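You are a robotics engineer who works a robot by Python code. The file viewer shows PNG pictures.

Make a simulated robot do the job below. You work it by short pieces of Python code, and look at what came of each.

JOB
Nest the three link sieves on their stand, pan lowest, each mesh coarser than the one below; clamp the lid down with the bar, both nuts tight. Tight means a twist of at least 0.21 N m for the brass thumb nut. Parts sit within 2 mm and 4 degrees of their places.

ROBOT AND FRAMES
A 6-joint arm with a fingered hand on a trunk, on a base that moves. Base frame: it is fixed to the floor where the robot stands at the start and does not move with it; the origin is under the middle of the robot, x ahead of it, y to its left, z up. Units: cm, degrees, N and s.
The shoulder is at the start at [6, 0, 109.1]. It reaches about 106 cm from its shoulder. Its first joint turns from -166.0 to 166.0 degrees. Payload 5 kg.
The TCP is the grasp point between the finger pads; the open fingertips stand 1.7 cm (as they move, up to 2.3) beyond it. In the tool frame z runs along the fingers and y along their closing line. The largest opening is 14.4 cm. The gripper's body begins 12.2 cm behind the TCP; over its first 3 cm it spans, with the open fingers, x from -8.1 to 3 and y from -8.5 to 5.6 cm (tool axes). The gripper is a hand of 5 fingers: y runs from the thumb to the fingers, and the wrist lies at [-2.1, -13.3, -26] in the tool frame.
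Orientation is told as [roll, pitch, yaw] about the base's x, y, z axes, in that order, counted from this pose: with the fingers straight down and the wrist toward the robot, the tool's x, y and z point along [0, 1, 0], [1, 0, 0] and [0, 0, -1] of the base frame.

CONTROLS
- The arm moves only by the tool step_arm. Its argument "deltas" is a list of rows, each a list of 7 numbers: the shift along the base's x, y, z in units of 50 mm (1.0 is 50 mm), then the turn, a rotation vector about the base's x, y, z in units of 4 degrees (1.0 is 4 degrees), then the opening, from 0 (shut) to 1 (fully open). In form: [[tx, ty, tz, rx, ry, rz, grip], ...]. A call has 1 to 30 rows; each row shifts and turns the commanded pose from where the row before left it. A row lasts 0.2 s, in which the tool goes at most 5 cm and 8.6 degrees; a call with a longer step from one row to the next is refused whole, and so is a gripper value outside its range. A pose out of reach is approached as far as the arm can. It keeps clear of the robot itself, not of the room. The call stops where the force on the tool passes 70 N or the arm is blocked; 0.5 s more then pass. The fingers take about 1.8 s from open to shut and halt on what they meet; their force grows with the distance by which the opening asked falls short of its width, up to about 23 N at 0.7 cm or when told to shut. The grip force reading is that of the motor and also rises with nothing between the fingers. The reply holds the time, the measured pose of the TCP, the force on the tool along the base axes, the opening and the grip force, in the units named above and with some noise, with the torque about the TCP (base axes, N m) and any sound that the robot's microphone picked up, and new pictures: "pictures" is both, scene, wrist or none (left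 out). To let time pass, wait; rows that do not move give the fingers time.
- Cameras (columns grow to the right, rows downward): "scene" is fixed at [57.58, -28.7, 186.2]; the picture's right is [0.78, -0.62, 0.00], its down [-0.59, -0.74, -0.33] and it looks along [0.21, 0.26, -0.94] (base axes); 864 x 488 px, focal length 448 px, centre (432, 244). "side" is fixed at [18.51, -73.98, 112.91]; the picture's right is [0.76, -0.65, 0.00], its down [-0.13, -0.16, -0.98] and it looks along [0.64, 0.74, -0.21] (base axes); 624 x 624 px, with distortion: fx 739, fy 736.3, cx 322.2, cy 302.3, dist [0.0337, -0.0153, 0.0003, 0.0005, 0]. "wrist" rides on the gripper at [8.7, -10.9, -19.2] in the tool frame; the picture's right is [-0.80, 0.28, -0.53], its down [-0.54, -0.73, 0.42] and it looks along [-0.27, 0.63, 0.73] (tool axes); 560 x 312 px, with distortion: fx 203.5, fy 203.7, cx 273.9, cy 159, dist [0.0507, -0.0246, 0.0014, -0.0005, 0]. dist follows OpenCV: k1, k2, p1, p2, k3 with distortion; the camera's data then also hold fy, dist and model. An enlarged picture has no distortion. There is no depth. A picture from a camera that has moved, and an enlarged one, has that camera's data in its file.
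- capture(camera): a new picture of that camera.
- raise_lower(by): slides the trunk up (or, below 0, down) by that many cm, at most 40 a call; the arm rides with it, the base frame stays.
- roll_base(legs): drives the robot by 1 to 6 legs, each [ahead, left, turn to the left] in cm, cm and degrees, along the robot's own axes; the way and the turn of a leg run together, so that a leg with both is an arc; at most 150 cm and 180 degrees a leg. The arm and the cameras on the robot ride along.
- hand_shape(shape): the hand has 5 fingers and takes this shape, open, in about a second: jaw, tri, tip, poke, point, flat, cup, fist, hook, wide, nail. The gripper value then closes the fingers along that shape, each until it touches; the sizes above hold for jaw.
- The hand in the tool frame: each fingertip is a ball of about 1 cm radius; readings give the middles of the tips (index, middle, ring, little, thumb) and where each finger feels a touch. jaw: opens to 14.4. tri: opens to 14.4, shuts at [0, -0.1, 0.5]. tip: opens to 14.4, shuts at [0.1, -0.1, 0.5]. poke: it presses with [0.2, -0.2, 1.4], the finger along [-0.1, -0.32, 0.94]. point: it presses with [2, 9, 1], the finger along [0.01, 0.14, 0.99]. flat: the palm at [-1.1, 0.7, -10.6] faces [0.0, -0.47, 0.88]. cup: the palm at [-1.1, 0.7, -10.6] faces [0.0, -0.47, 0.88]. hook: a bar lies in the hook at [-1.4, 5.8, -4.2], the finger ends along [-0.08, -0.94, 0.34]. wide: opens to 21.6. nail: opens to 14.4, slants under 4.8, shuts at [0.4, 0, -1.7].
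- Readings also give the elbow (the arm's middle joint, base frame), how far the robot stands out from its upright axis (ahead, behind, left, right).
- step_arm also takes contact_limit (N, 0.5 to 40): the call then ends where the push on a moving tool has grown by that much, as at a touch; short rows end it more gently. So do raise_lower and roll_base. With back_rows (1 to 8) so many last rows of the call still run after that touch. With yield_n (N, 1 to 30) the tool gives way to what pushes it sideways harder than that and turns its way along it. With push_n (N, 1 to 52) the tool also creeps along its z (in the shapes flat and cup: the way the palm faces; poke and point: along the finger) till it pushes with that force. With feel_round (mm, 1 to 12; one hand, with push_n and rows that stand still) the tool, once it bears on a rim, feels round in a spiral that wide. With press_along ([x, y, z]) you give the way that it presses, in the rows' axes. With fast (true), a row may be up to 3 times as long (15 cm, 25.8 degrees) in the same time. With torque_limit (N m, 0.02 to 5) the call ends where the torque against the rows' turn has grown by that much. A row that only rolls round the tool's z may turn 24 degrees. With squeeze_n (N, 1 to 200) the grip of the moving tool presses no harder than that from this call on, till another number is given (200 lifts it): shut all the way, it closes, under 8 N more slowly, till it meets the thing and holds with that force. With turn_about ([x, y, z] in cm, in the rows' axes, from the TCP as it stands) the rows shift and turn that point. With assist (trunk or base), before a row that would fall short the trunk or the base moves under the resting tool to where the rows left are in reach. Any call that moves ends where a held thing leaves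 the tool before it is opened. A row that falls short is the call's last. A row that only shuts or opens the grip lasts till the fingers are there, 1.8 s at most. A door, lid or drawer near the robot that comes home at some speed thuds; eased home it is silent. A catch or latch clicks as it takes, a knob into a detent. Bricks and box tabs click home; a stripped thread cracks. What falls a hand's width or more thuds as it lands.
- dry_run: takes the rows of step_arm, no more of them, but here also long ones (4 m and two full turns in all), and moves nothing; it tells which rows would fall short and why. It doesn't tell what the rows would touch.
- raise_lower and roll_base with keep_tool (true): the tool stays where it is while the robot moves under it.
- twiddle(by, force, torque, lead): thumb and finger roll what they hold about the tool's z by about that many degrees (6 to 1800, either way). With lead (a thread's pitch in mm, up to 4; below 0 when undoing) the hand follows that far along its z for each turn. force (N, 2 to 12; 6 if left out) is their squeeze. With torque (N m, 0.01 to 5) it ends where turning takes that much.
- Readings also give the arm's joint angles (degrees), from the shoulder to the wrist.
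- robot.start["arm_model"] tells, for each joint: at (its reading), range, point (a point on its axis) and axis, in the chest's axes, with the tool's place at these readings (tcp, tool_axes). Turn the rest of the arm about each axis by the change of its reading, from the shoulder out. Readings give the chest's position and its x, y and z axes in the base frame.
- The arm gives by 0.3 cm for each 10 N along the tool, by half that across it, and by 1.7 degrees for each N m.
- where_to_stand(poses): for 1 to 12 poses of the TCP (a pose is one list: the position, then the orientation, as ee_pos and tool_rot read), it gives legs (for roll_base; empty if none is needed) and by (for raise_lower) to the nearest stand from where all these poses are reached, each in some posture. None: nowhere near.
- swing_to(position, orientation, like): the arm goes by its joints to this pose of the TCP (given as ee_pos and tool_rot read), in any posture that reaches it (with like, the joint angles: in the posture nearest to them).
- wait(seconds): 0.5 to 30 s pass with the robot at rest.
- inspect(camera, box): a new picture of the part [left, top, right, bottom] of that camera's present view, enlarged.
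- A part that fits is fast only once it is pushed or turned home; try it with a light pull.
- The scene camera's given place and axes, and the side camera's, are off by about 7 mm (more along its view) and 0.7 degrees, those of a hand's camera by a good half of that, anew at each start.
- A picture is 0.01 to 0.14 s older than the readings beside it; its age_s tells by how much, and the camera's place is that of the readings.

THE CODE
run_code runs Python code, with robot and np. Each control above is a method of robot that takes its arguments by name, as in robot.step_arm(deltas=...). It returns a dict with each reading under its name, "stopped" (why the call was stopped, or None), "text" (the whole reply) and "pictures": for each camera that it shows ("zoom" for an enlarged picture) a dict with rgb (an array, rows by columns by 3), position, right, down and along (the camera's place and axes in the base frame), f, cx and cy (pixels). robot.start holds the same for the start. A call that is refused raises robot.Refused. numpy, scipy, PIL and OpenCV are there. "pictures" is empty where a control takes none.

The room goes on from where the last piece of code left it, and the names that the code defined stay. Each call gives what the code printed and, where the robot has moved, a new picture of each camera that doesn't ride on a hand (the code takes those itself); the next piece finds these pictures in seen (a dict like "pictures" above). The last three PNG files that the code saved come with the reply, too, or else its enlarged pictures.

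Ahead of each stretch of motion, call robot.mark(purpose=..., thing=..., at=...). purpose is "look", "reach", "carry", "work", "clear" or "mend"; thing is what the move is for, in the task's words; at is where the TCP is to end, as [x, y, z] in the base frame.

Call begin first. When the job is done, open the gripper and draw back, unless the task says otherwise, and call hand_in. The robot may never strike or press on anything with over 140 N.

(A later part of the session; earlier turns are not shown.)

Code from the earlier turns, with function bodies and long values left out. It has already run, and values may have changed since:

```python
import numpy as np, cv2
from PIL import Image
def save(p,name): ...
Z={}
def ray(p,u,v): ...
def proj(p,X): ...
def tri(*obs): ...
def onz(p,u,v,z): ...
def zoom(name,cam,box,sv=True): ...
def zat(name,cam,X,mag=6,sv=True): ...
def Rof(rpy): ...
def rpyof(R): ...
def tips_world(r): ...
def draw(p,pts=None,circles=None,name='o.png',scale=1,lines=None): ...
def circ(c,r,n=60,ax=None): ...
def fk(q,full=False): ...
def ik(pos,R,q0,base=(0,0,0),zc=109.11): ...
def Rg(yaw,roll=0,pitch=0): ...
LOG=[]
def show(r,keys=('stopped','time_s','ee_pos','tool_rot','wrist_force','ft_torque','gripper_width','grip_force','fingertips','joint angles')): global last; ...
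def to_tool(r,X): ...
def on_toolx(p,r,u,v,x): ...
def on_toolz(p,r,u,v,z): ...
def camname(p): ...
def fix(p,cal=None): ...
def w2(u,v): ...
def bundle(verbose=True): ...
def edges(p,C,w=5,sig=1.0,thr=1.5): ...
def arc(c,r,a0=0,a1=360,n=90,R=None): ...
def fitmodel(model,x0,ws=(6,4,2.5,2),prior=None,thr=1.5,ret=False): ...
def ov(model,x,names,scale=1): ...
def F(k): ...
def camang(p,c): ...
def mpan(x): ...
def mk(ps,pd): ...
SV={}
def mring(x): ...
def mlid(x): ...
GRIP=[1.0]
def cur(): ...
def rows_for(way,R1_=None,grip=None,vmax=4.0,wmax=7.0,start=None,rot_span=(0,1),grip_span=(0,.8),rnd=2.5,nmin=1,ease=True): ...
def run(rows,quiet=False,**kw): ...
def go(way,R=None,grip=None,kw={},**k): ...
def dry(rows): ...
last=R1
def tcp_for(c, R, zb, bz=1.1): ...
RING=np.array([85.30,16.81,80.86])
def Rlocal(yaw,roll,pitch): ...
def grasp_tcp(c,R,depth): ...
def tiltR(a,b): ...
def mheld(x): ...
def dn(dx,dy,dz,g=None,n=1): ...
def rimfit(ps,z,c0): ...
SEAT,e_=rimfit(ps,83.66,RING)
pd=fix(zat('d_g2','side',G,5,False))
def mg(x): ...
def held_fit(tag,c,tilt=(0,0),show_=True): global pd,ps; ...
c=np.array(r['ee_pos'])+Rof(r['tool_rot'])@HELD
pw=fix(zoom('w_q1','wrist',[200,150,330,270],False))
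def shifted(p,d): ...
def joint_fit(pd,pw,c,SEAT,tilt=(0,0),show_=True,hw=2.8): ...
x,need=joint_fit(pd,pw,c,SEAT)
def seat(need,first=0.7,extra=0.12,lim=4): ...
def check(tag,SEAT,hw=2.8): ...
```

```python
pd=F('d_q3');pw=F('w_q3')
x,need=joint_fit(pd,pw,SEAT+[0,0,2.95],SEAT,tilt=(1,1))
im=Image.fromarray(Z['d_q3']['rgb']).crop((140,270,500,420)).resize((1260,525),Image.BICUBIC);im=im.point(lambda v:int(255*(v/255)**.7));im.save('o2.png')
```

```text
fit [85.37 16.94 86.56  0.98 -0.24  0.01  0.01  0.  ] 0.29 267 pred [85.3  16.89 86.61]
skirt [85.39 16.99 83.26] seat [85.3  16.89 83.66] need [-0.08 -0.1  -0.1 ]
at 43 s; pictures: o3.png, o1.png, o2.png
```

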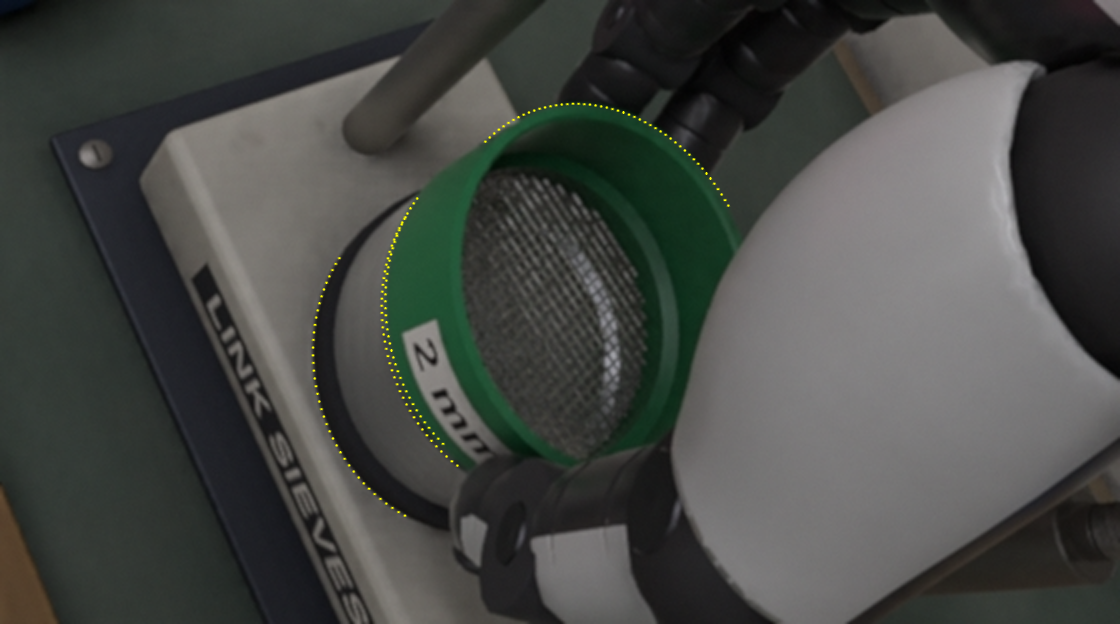

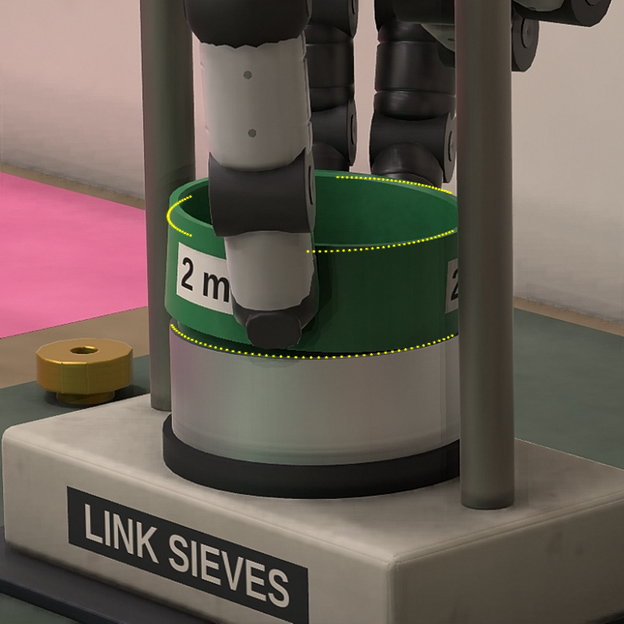

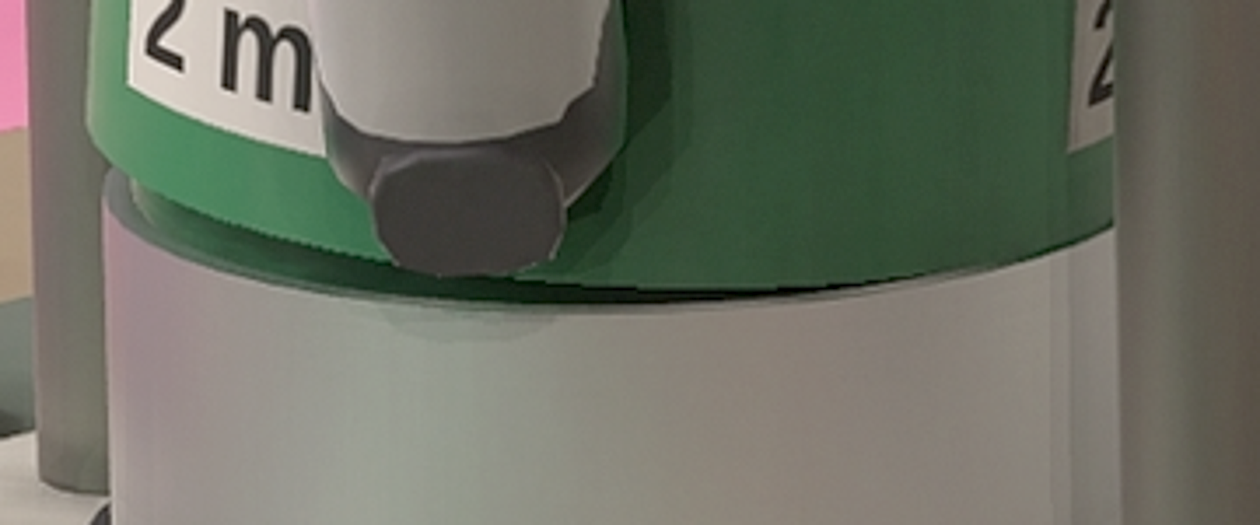

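```python
r=run(dn(.11,-.12,.12)+dn(0,0,0)+dn(0,0,-.3,n=2),contact_limit=4)
x=check('q4',SEAT)
```

```text
{'stopped': "stopped in row 4: the force on the tool changed by as much as was asked; the commanded pose now lies on the row's line, as far along as the tool got", 'time_s': 44.3, 'ee_pos': [85.31, 16.71, 85.99], 'tool_rot': [0.3, 0.3, 40.1], 'wrist_force': [0.0, -0.4, 0.2], 'ft_torque': [0.0, 0.0, -0.03], 'gripper_width': 7.17, 'grip_force': 10.1, 'fingertips': [[1.2, 4.53, 0.64], [-1.12, 4.56, 0.61], [-3.63, -0.58, -9.31], [-5.17, -0.85, -9.98], [-0.01, -4.77, 0.4]], 'joint angles': [-7.1, 10.6, 0.0, 100.4, 17.5, 47.6, -63.1]}
  >> ['touch: [[1.24, 3.75, 0.68], [-0.97, 3.78, 0.58], -, -, [0.1, -4.0, 0.42]]', "joints allow a turn about the tool's z of: [160.0, -90.0]", "stopped in row 4: the force on the tool changed by as much as was asked; the commanded pose now lies on the row's line, as far along as the tool got"]
check [85.32 16.83 86.51 -0.9  -0.68] 0.53 want [85.3  16.89 86.46]
at 44 s; pictures: scene, side, o1.png
```

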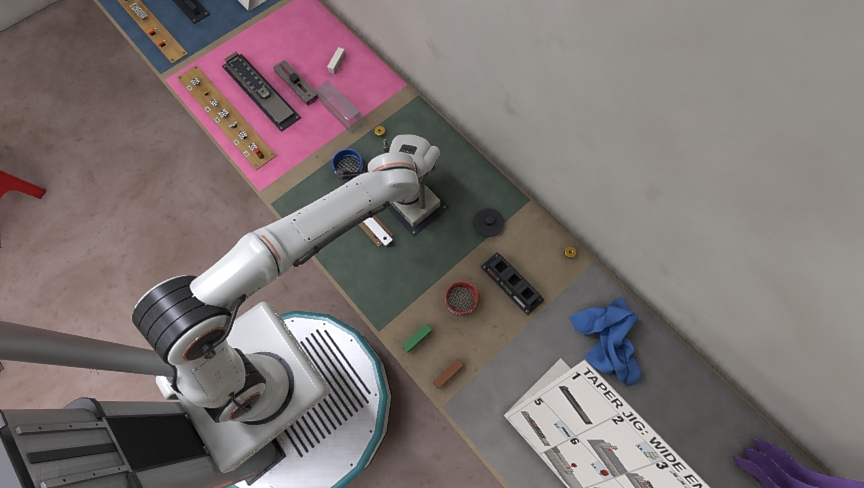

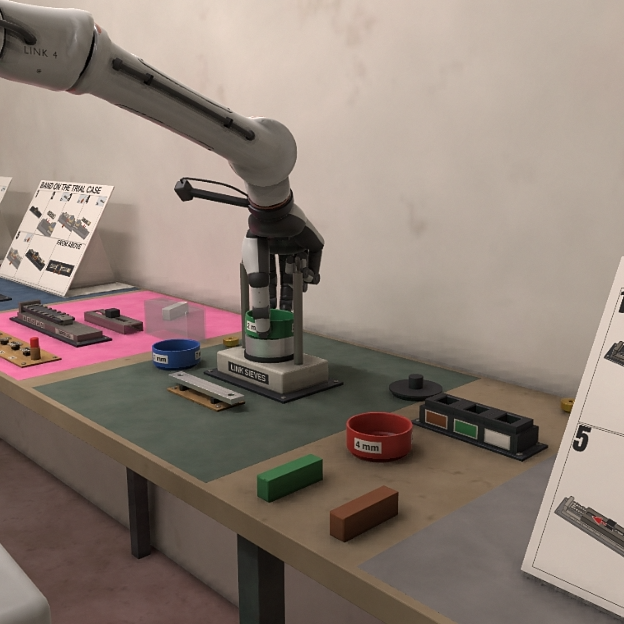

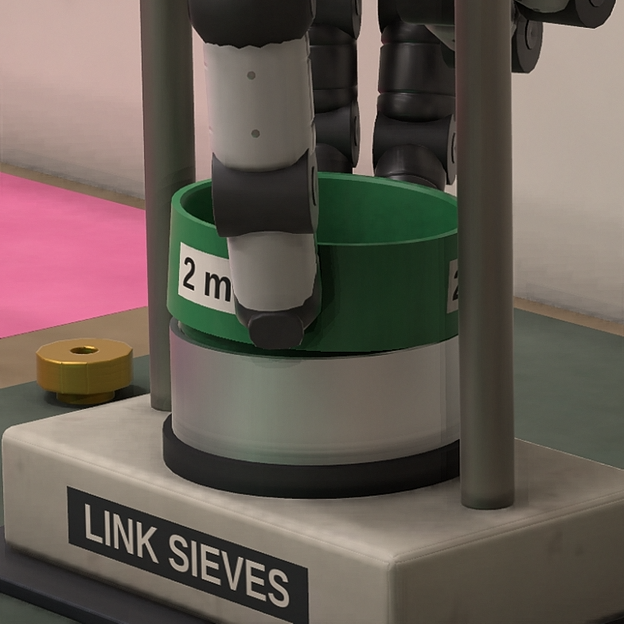

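```python
pd=F('d_q4');pw=F('w_q4')
x,need=joint_fit(pd,pw,SEAT+[0.05,0,3.0],SEAT,tilt=(2.1,2.5))
```

```text
fit [85.36 16.78 86.75  3.07  2.86 -0.07 -0.04  0.01] 0.25 289 pred [85.35 16.89 86.66]
skirt [85.2  16.96 83.45] seat [85.3  16.89 83.66] need [ 0.1  -0.06 -0.29]
at 44 s; pictures: o3.png, o1.png
```

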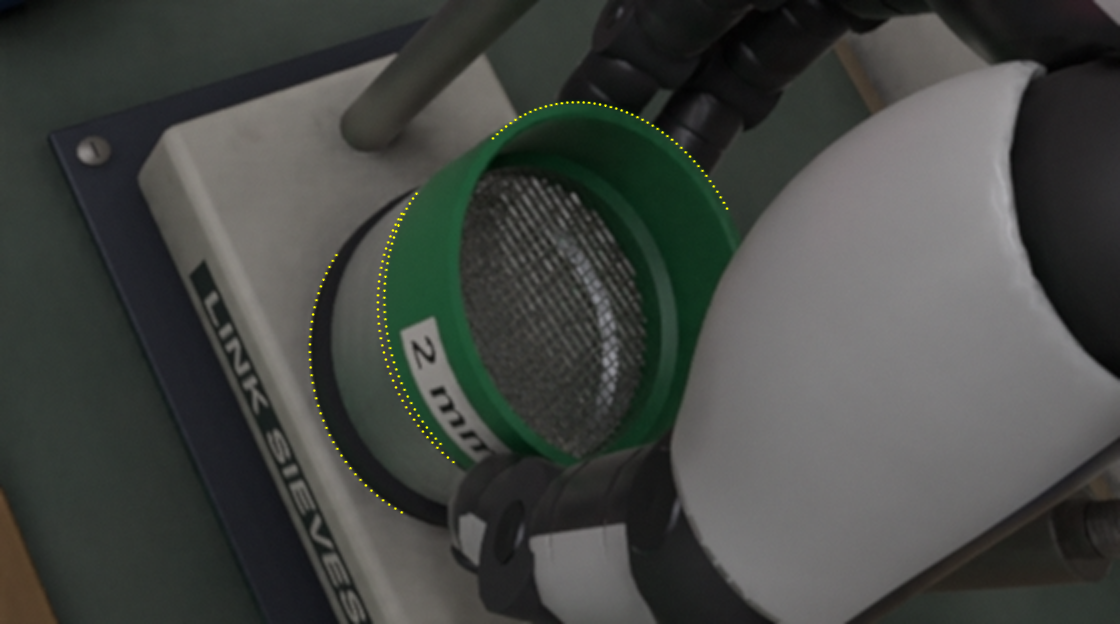

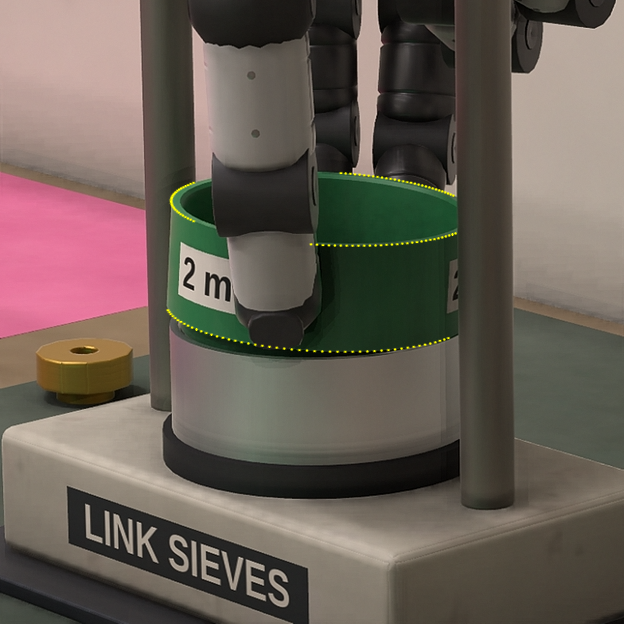

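```python
rows=[[0,0,.18/5,-1.4/4,-1.3/4,0,0],[0,0.03/5,0,-1.4/4,-1.3/4,0,0]]+dn(0,0,0)+dn(0,0,-.6,n=3)
r=run(rows,contact_limit=5)
pd=fix(zat('d_q5','side',SEAT+[0,0,.8],6,False));pw=fix(zoom('w_q5','wrist',[200,150,330,270],False))
x,need=joint_fit(pd,pw,SEAT+[0,0,2.85],SEAT,show_=False);save(pd,'o1.png')
```

```text
{'stopped': None, 'time_s': 45.7, 'ee_pos': [85.42, 16.74, 85.54], 'tool_rot': [-3.8, -0.1, 40.5], 'wrist_force': [-0.5, 0.5, 2.4], 'ft_torque': [-0.03, 0.07, -0.03], 'gripper_width': 7.16, 'grip_force': 10.3, 'fingertips': [[1.2, 4.53, 0.64], [-1.12, 4.56, 0.61], [-3.63, -0.58, -9.31], [-5.17, -0.85, -9.98], [-0.01, -4.77, 0.4]], 'joint angles': [-8.6, 9.3, 0.0, 102.5, 15.6, 43.1, -61.1]}
  >> ['touch: [[1.18, 3.79, 0.61], [-0.92, 3.81, 0.62], -, -, [0.14, -4.03, 0.37]]', "joints allow a turn about the tool's z of: [10.0, -90.0]"]
fit [85.38 16.76 86.48  0.11  0.08  0.12 -0.03 -0.01] 0.24 291 pred [85.3  16.89 86.51]
skirt [85.38 16.77 83.18] seat [85.3  16.89 83.66] need [-0.08  0.12 -0.02]
at 46 s; pictures: scene, side, o1.png
```

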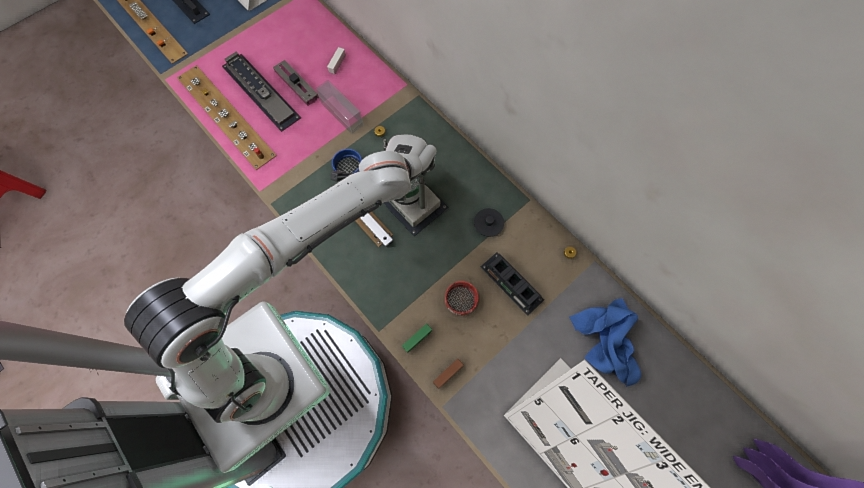

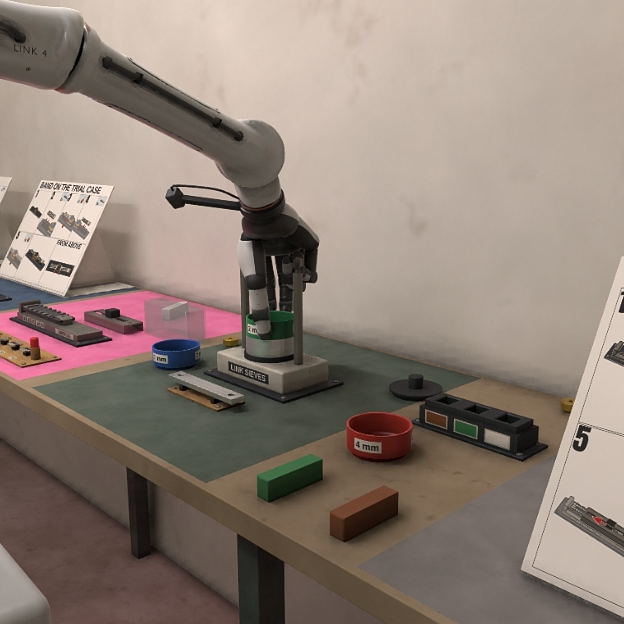

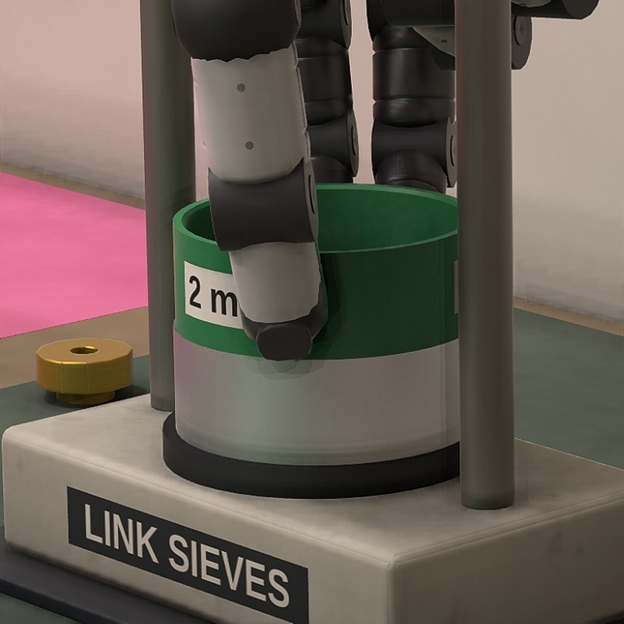

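```python
CMD=[np.array(last['ee_pos'],float)];ERR=[]
def run(rows,quiet=False,**kw):
    for i in range(0,len(rows),30):
        ch=rows[i:i+30]
        r=robot.step_arm(deltas=ch,**kw);GRIP[0]=ch[-1][6];LOG.append(r)
        show(r,('stopped','time_s','ee_pos','tool_rot','wrist_force','ft_torque','gripper_width','grip_force'))
        CMD[0]=CMD[0]+np.array(ch)[:,:3].sum(0)*5
        if r['stopped'] or kw.get('push_n') or kw.get('yield_n'): CMD[0]=np.array(r['ee_pos'],float);ERR.clear()
        else: ERR.append(np.array(r['ee_pos'])-CMD[0]);print('   err',ERR[-1])
        if r['stopped']: break
    return r
p0,Ra=cur()
robot.mark(purpose='clear',thing='green 2 mm sieve',at=[85.4,16.8,99.8])
r=run([[0,0,0,0,0,0,.68]])
r=run(rows_for([[p0[0],p0[1],99.8]],None,.68,vmax=3.5,start=(p0,Ra)))
G=SV['red'][:3].copy();G[2]=79.56;Rgr=Rof([0,0,40]);tp=grasp_tcp(G,Rgr,1.55);print(tp)
robot.mark(purpose='reach',thing='red 4 mm sieve',at=tp.round(2).tolist())
p0,Ra=cur()
rows=rows_for([p0+[-4,-13,0.3],tp+[0,2,11],tp+[0,0,3.8]],Rgr,.69,rnd=4,rot_span=(.1,.8));dry(rows)
r=run(rows)
T=tips_world(r)
p=fix(zoom('w_t6','wrist',[170,110,340,290],False)); draw(p,T[[0,1,4]],[circ(G,4)],'o3.png',2)
zat('s_p6','scene',RING+[0,0,5],6,False);zat('d_p6','side',RING+[0,0,3],6,False)
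ps,pd=F('s_p6'),F('d_p6')
def stackfit(ps,pd,c0):
    def m(x):
        c=x[:3];a=camang(pd,c);R=tiltR(x[3],x[4])
        return [(ps,arc(c,4.0,-20,270,100,R)),(ps,arc(c,3.78,-20,270,100,R)),(pd,arc(c,4.0,a+120,a+410,100,R)),(pd,arc(c-R@[0,0,2.8],4.0,a-80,a+60,50,R))]
    x,e_,n_=fitmodel(m,np.r_[c0,0,0],ws=(4,3,2,2),prior=[1,1,1,3,3]);print('stack top',x,e_);ov(m,x,['o1.png','o2.png']);return x
x=stackfit(ps,pd,[85.38,16.77,86.47]);SEAT=x[:3].copy()
```

```text
{'stopped': None, 'time_s': 47.4, 'ee_pos': [85.39, 16.72, 85.51], 'tool_rot': [-3.8, -0.1, 40.5], 'wrist_force': [-0.1, 0.6, -0.7], 'ft_torque': [0.03, -0.03, 0.01], 'gripper_width': 9.79, 'grip_force': 0.1}
  >> ['mean force: [0.06, 0.06, 0.8]', "joints allow a turn about the tool's z of: [10.0, -90.0]"]
   err [-0.03 -0.02 -0.03]
{'stopped': None, 'time_s': 49.1, 'ee_pos': [85.27, 16.62, 99.8], 'tool_rot': [-3.9, -0.1, 40.5], 'wrist_force': [0.0, 0.7, 0.1], 'ft_torque': [0.01, -0.01, 0.0], 'gripper_width': 9.8, 'grip_force': 0.1}
  >> ["joints allow a turn about the tool's z of: [130.0, -70.0]"]
   err [-0.15 -0.12  0.  ]
[ 78.39 -14.37  78.47]
every row is in reach
fingertips at the last pose, as now bent (base frame): [[82.2, -9.5, 81.6], [83.8, -11.4, 81.6], [80.0, -17.7, 90.1], [80.9, -19.0, 91.0], [73.9, -18.1, 81.9]]
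{'stopped': None, 'time_s': 52.4, 'ee_pos': [78.36, -14.31, 82.32], 'tool_rot': [0.1, 0.4, 40.0], 'wrist_force': [-0.3, 0.0, -0.4], 'ft_torque': [0.0, -0.02, 0.04], 'gripper_width': 9.8, 'grip_force': 0.0}
  >> ["joints allow a turn about the tool's z of: [40.0, -60.0]"]
   err [-0.18 -0.06  0.05]
stack top [85.38 16.77 86.47  0.03  0.08] 0.25
at 52 s; pictures: scene, side, o3.png, o1.png, o2.png
```

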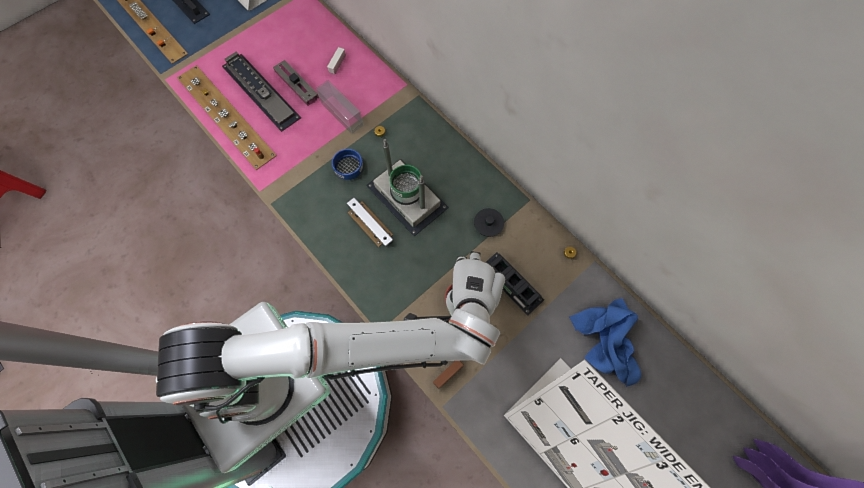

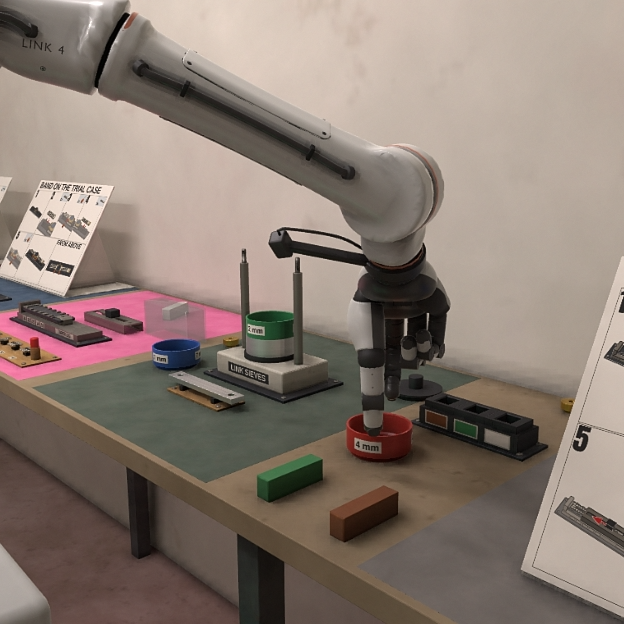

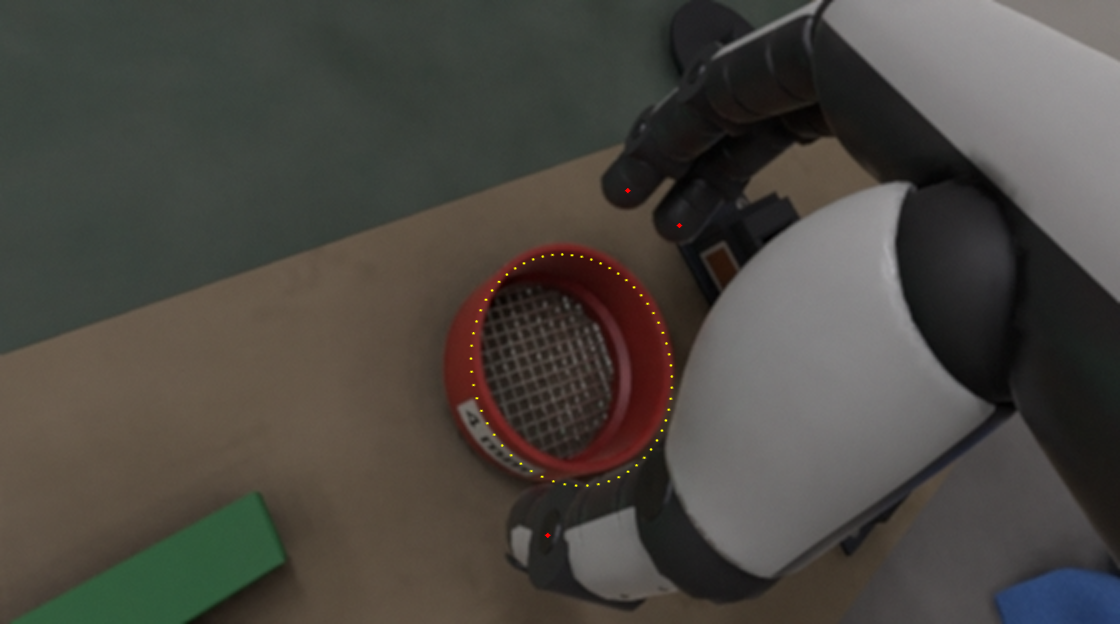

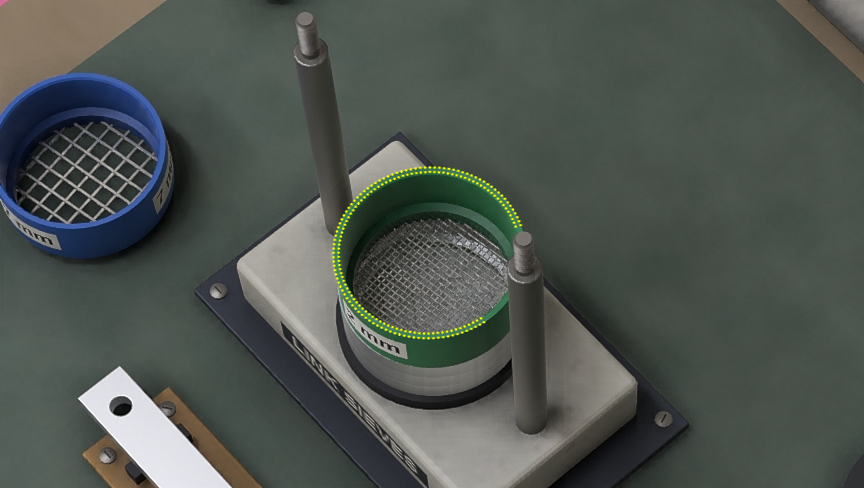

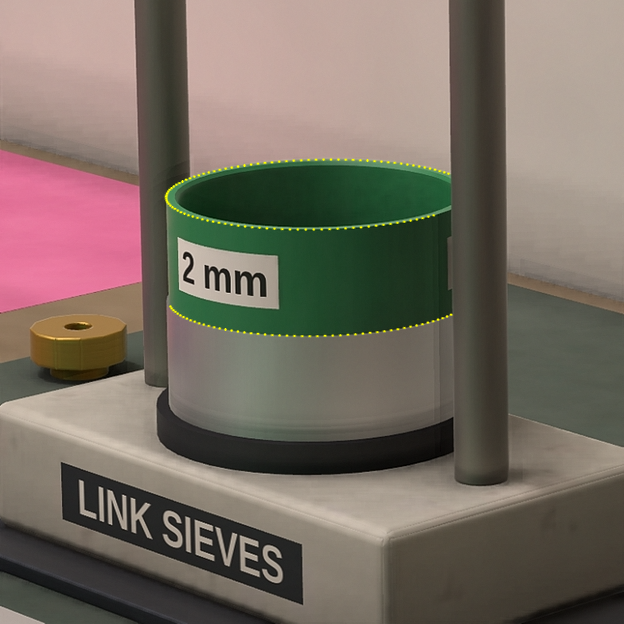

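```python
ps=F('d');pd=fix(zat('d_r0','side',G,6,False));pw=F('w_t6')
c0=onz(ps,454,155,79.56);print(c0)
m=lambda x:[(ps,arc(np.r_[x[:2],79.56],4.0)),(ps,arc(np.r_[x[:2],79.56],3.78))]
print('scene',fitmodel(m,c0[:2],ws=(3,2,1.5)))
m=lambda x:[(pd,arc(x[:3],4.0)),(pd,arc(x[:3]-[0,0,2.8],4.0,camang(pd,G)-75,camang(pd,G)+75))]
print('side',fitmodel(m,c0,ws=(6,4,2),prior=[.3,.3,.3]))
m=lambda x:[(pw,arc(np.r_[x[:2],79.56],4.0,-90,130))]
print('wrist',fitmodel(m,G[:2]+[0,.35],ws=(4,3,2)))
```

```text
[ 78.44 -14.36  79.56]
scene (array([ 78.46, -14.48]), 0.54, 125)
side (array([ 78.48, -14.35,  79.56]), 0.23, 176)
wrist (array([ 78.35, -14.22]), 0.64, 76)
at 52 s; pictures: 111_zoom.png
```

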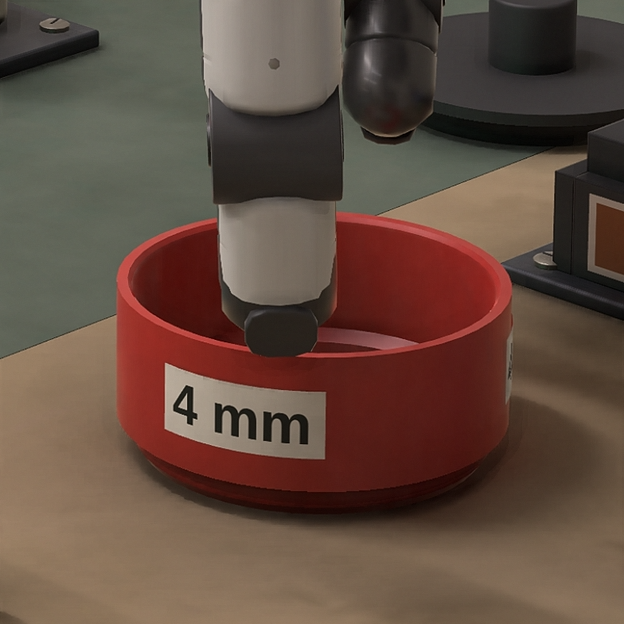

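```python
G=np.array([78.46,-14.33,79.56]);tp=grasp_tcp(G,Rgr,1.55)
def start_cmd(): return (CMD[0]+(np.mean(ERR[-4:],0) if ERR else 0),cur()[1])
r=go([tp],None,vmax=1.0,start=start_cmd(),kw=dict(contact_limit=6))
assert not r['stopped']
r=run([[0,0,0,0,0,0,0.0]]*2,squeeze_n=16)
assert 6.8<r['gripper_width']<7.9
p0,Ra=cur()
def table_fit(G):
    pd=fix(zat('d_tmp','side',G,5,False))
    def mg(x):
        c=np.r_[x[:2],G[2]];a=camang(pd,c)
        return [(pd,arc(c,4.0,a+15,a+130,60)),(pd,arc(c,4.0,a-130,a-50,40)),(pd,arc(c-[0,0,2.8],4.0,a+10,a+75,40))]
    x,e_,n_=fitmodel(mg,G[:2],prior=[.1,.1],ws=(8,4,2));print(x,e_,G);return np.r_[x,G[2]]
HELD=(table_fit(G)-p0)@Ra;print(HELD)
def carry(thing,SEAT,Rs,hw=2.8,hover=1.6,ztop=100.5):
    p0,Ra=start_cmd()
    tgt=SEAT+[0,0,hw]-Rs@HELD;print(tgt)
    robot.mark(purpose='carry',thing=thing,at=tgt.round(2).tolist())
    top=np.array([tgt[0],tgt[1],ztop])
    u=(p0-top)[:2];L=np.linalg.norm(u);u=np.r_[u/L,0]
    rows=rows_for([p0+[0,0,6],top+u*min(14,L-2)+[0,0,1.8],top+u*1+[0,0,1.8],top],Rs,0.0,rot_span=(.15,.85),rnd=4,vmax=4.2,start=(p0,Ra))
    rows+=rows_for([tgt+[0,0,hover]],None,0.0,start=(top,Rs),vmax=2.6)
    print(p0+np.cumsum(np.array(rows)[:,:3]*5,0)[3:-4])
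    t=robot.dry_run(deltas=rows[:30])['text'];assert 'every row is in reach' in t,t
    return run(rows)
r=carry('red 4 mm sieve',SEAT,Rof([0,0,40]))
c=np.array(r['ee_pos'])+Rof(r['tool_rot'])@HELD
pd=fix(zat('d_r1','side',c+[0,0,-2],6,False));pw=fix(zoom('w_r1','wrist',[200,150,330,270],False))
x,need=joint_fit(pd,pw,c,SEAT)
```

```text
{'stopped': None, 'time_s': 54.5, 'ee_pos': [78.36, -14.32, 78.34], 'tool_rot': [0.0, 0.4, 40.0], 'wrist_force': [0.4, 0.0, -0.6], 'ft_torque': [-0.01, -0.02, 0.02], 'gripper_width': 9.8, 'grip_force': 0.0}
  >> ["joints allow a turn about the tool's z of: [40.0, -60.0]"]
   err [-0.23 -0.13 -0.12]
{'stopped': None, 'time_s': 56.4, 'ee_pos': [78.37, -14.32, 78.31], 'tool_rot': [0.1, 0.4, 40.0], 'wrist_force': [-0.9, 1.1, -0.3], 'ft_torque': [0.0, 0.01, 0.01], 'gripper_width': 7.09, 'grip_force': 15.8}
  >> ['mean force: [0.06, -0.1, -0.09]', 'touch: [[1.09, 3.76, 0.49], [-1.11, 3.69, 0.5], -, -, [-0.01, -4.11, 0.36]]', "joints allow a turn about the tool's z of: [40.0, -60.0]"]
   err [-0.22 -0.13 -0.15]
[ 78.42 -14.41] 0.24 [ 78.46 -14.33  79.56]
[-0.1  -0.03 -1.25]
[85.34 16.86 88.02]
[[ 79.52  -9.26  89.56]
 [ 80.14  -6.46  92.42]
 [ 80.76  -3.67  95.28]
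 [ 81.39  -0.87  98.13]
 [ 82.04   2.07 100.82]
 [ 82.86   5.74 102.2 ]
 [ 83.74   9.69 102.3 ]
 [ 84.62  13.63 102.25]
 [ 85.18  16.17 101.63]
 [ 85.34  16.86 100.5 ]
 [ 85.34  16.86  99.46]
 [ 85.34  16.86  97.39]]
{'stopped': None, 'time_s': 61.3, 'ee_pos': [85.5, 16.93, 89.78], 'tool_rot': [0.1, -0.3, 40.0], 'wrist_force': [-0.1, 0.1, -0.5], 'ft_torque': [-0.02, -0.02, 0.01], 'gripper_width': 7.07, 'grip_force': 15.8}
  >> ['touch: [[1.17, 3.66, 0.44], [-1.07, 3.76, 0.5], -, -, [-0.08, -4.05, 0.49]]', "joints allow a turn about the tool's z of: [150.0, -90.0]"]
   err [-0.03 -0.04  0.1 ]
fit [85.54 16.86 90.97  0.45 -0.86 -0.02  0.02 -0.01] 0.25 286 pred [85.54 16.83 91.03]
skirt [85.59 16.89 87.67] seat [85.38 16.77 86.47] need [-0.2  -0.12 -1.7 ]
at 61 s; pictures: scene, side, o3.png, o1.png
```

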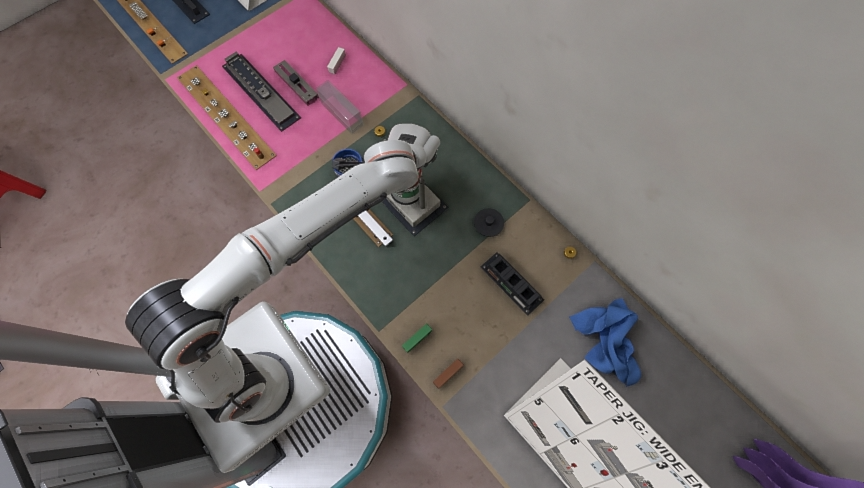

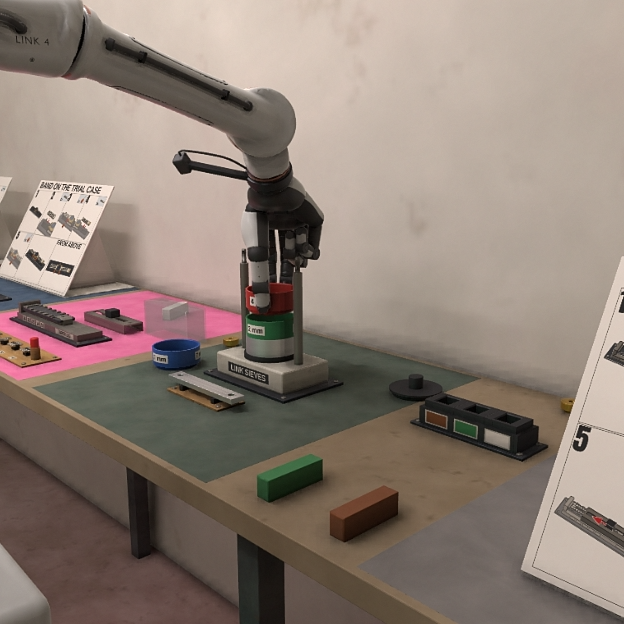

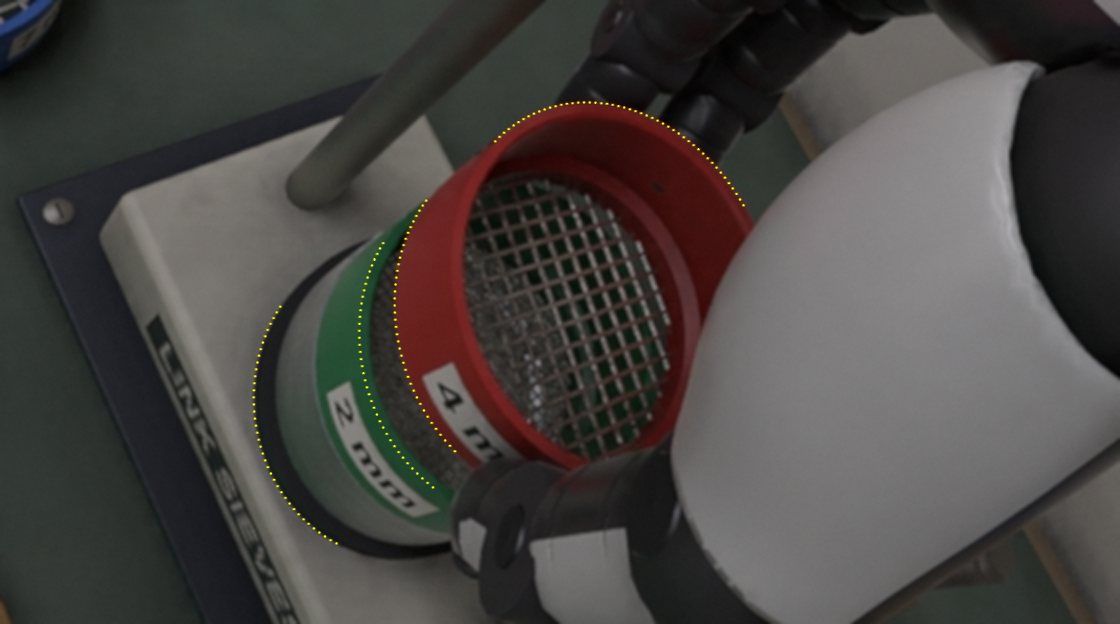

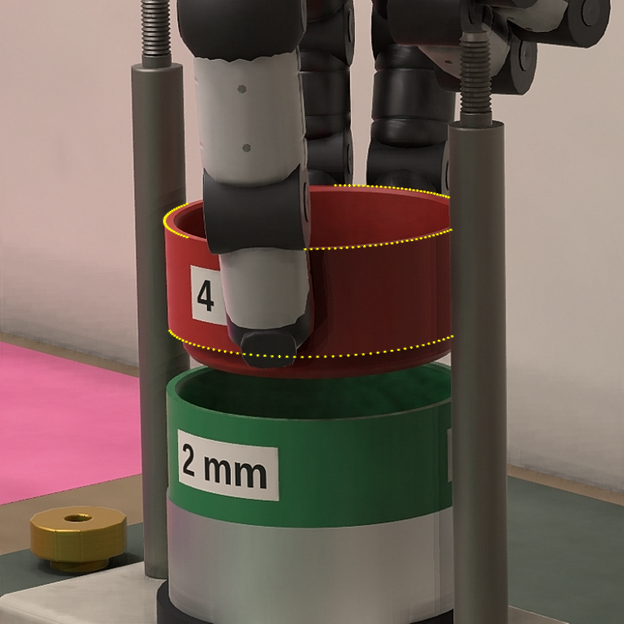

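```python
rows=[[-.15/5/2,-.10/5/2,-.35/5,-.1/4,.2/4,0,0]]*2+dn(0,0,-1.1,n=5)
r=run(rows,contact_limit=5)
def look(tag,SEAT,tilt=(0,0),dz=2.85):
    pd=fix(zat('d_'+tag,'side',SEAT+[0,0,.8],6,False));pw=fix(zoom('w_'+tag,'wrist',[200,150,330,270],False))
    x,need=joint_fit(pd,pw,SEAT+[0,0,dz],SEAT,tilt=tilt,show_=False);save(pd,'o1.png');return x,need
x,need=look('r2',SEAT)
```

```text
{'stopped': None, 'time_s': 62.9, 'ee_pos': [85.21, 16.93, 88.08], 'tool_rot': [0.0, 0.3, 39.9], 'wrist_force': [1.1, 0.1, 2.0], 'ft_torque': [-0.07, 0.09, -0.01], 'gripper_width': 7.06, 'grip_force': 16.0}
  >> ['touch: [[1.22, 3.74, 0.48], [-1.1, 3.75, 0.52], -, -, [-0.11, -4.15, 0.45]]', "joints allow a turn about the tool's z of: [150.0, -90.0]"]
   err [-0.17  0.06  0.2 ]
fit [85.27 16.72 89.3   0.25 -0.08  0.05 -0.05  0.01] 0.24 289 pred [85.38 16.77 89.32]
skirt [85.27 16.74 86.  ] seat [85.38 16.77 86.47] need [ 0.11  0.03 -0.03]
at 63 s; pictures: scene, side, o1.png
```

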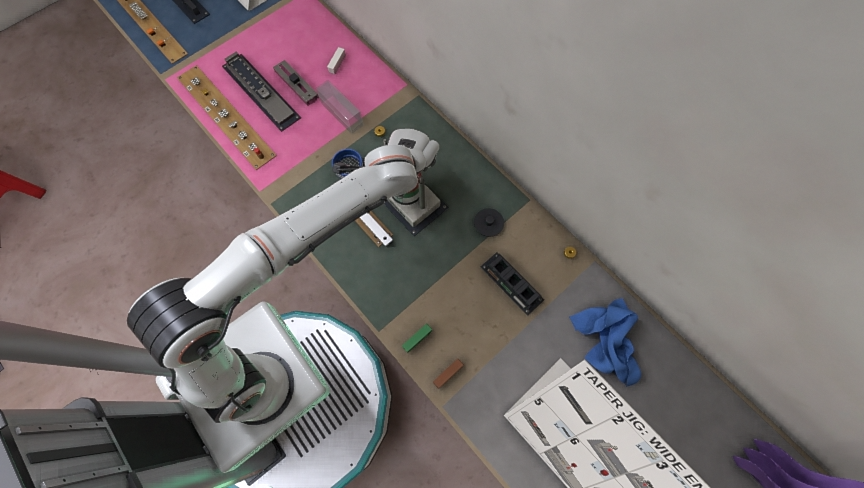

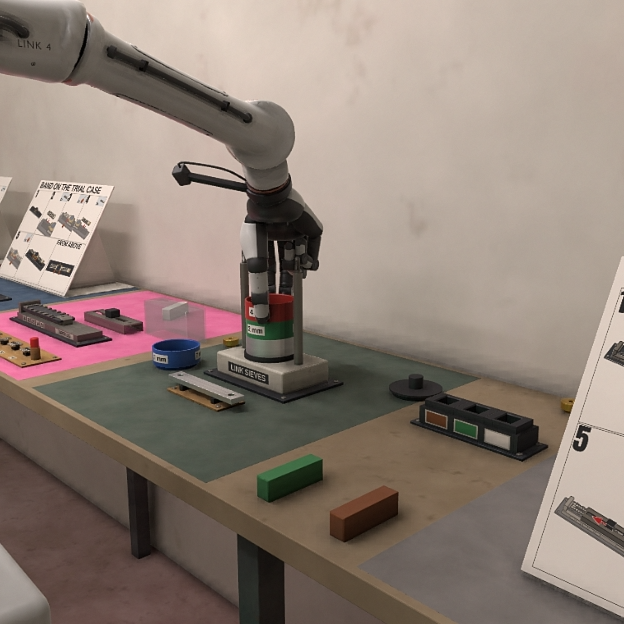

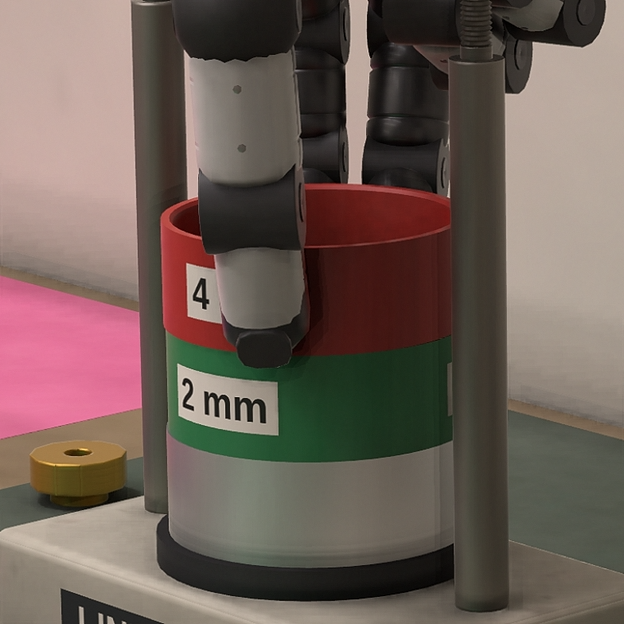

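```python
print('clear box',onz(F('s_stand'),187,27,76.05),onz(F('a'),283,65,76.05),onz(F('a'),323,35,76.05))
p0,Ra=cur()
robot.mark(purpose='clear',thing='red 4 mm sieve',at=[85.3,16.9,99.8])
r=run([[0,0,0,0,0,0,.68]])
r=run(rows_for([[p0[0],p0[1],99.8]],None,.68,vmax=3.5,start=(p0,Ra)))
G=SV['blue'][:3].copy();G[2]=79.56;Rgr=Rof([0,0,40]);tp=grasp_tcp(G,Rgr,1.55);print(tp)
robot.mark(purpose='reach',thing='blue 7 mm sieve',at=tp.round(2).tolist())
p0,Ra=start_cmd()
rows=rows_for([[tp[0]+1,tp[1]-2.5,100.2],tp+[0,0,14],tp+[0,0,3.8]],Rgr,.69,rnd=4,rot_span=(.1,.8),start=(p0,Ra));dry(rows)
print(p0+np.cumsum(np.array(rows)[:,:3]*5,0))
r=run(rows)
T=tips_world(r)
p=fix(zoom('w_t7','wrist',[170,110,340,290],False)); draw(p,T[[0,1,4]],[circ(G,4)],'o3.png',2)
zat('s_p7','scene',RING+[0,0,8],6,False);zat('d_p7','side',RING+[0,0,6],6,False)
x=stackfit(F('s_p7'),F('d_p7'),[85.28,16.75,89.27]);SEAT=x[:3].copy()
```

```text
clear box [84.93 42.7  76.05] [85.09 42.65 76.05] [89.36 42.97 76.05]
{'stopped': None, 'time_s': 64.6, 'ee_pos': [85.29, 16.88, 87.94], 'tool_rot': [0.0, 0.3, 39.9], 'wrist_force': [0.6, 0.4, 0.3], 'ft_torque': [0.0, -0.01, 0.01], 'gripper_width': 9.76, 'grip_force': 0.0}
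  >> ['mean force: [0.14, -0.01, 0.99]', "joints allow a turn about the tool's z of: [150.0, -90.0]"]
   err [-0.09  0.01  0.06]
{'stopped': None, 'time_s': 66.3, 'ee_pos': [85.15, 16.97, 99.6], 'tool_rot': [0.0, 0.3, 39.9], 'wrist_force': [-0.1, -0.6, 0.7], 'ft_torque': [0.01, 0.01, 0.0], 'gripper_width': 9.77, 'grip_force': 0.0}
  >> ["joints allow a turn about the tool's z of: [130.0, -70.0]"]
   err [-0.23  0.1   0.  ]
[77.92 34.04 78.47]
every row is in reach
fingertips at the last pose, as now bent (base frame): [[81.6, 38.8, 81.7], [83.3, 36.9, 81.7], [79.5, 30.6, 90.1], [80.3, 29.3, 91.0], [73.4, 30.2, 81.8]]
[[ 84.68  18.23  99.74]
 [ 83.53  20.88  99.83]
 [ 82.1   24.2   99.94]
 [ 80.66  27.51 100.06]
 [ 79.29  30.71  99.35]
 [ 78.45  32.71  96.55]
 [ 78.09  33.61  93.08]
 [ 77.93  34.02  89.5 ]
 [ 77.92  34.04  85.88]
 [ 77.92  34.04  83.47]
 [ 77.92  34.04  82.27]]
{'stopped': None, 'time_s': 68.9, 'ee_pos': [78.05, 34.05, 82.12], 'tool_rot': [0.1, 0.1, 40.0], 'wrist_force': [0.0, 0.2, -1.2], 'ft_torque': [0.02, 0.02, 0.0], 'gripper_width': 9.77, 'grip_force': 0.0}
  >> ["joints allow a turn about the tool's z of: [0.0, -110.0]"]
   err [-0.    0.04 -0.06]
stack top [85.31 16.8  89.27  0.09  0.1 ] 0.25
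at 69 s; pictures: scene, side, o3.png, o1.png, o2.png
```

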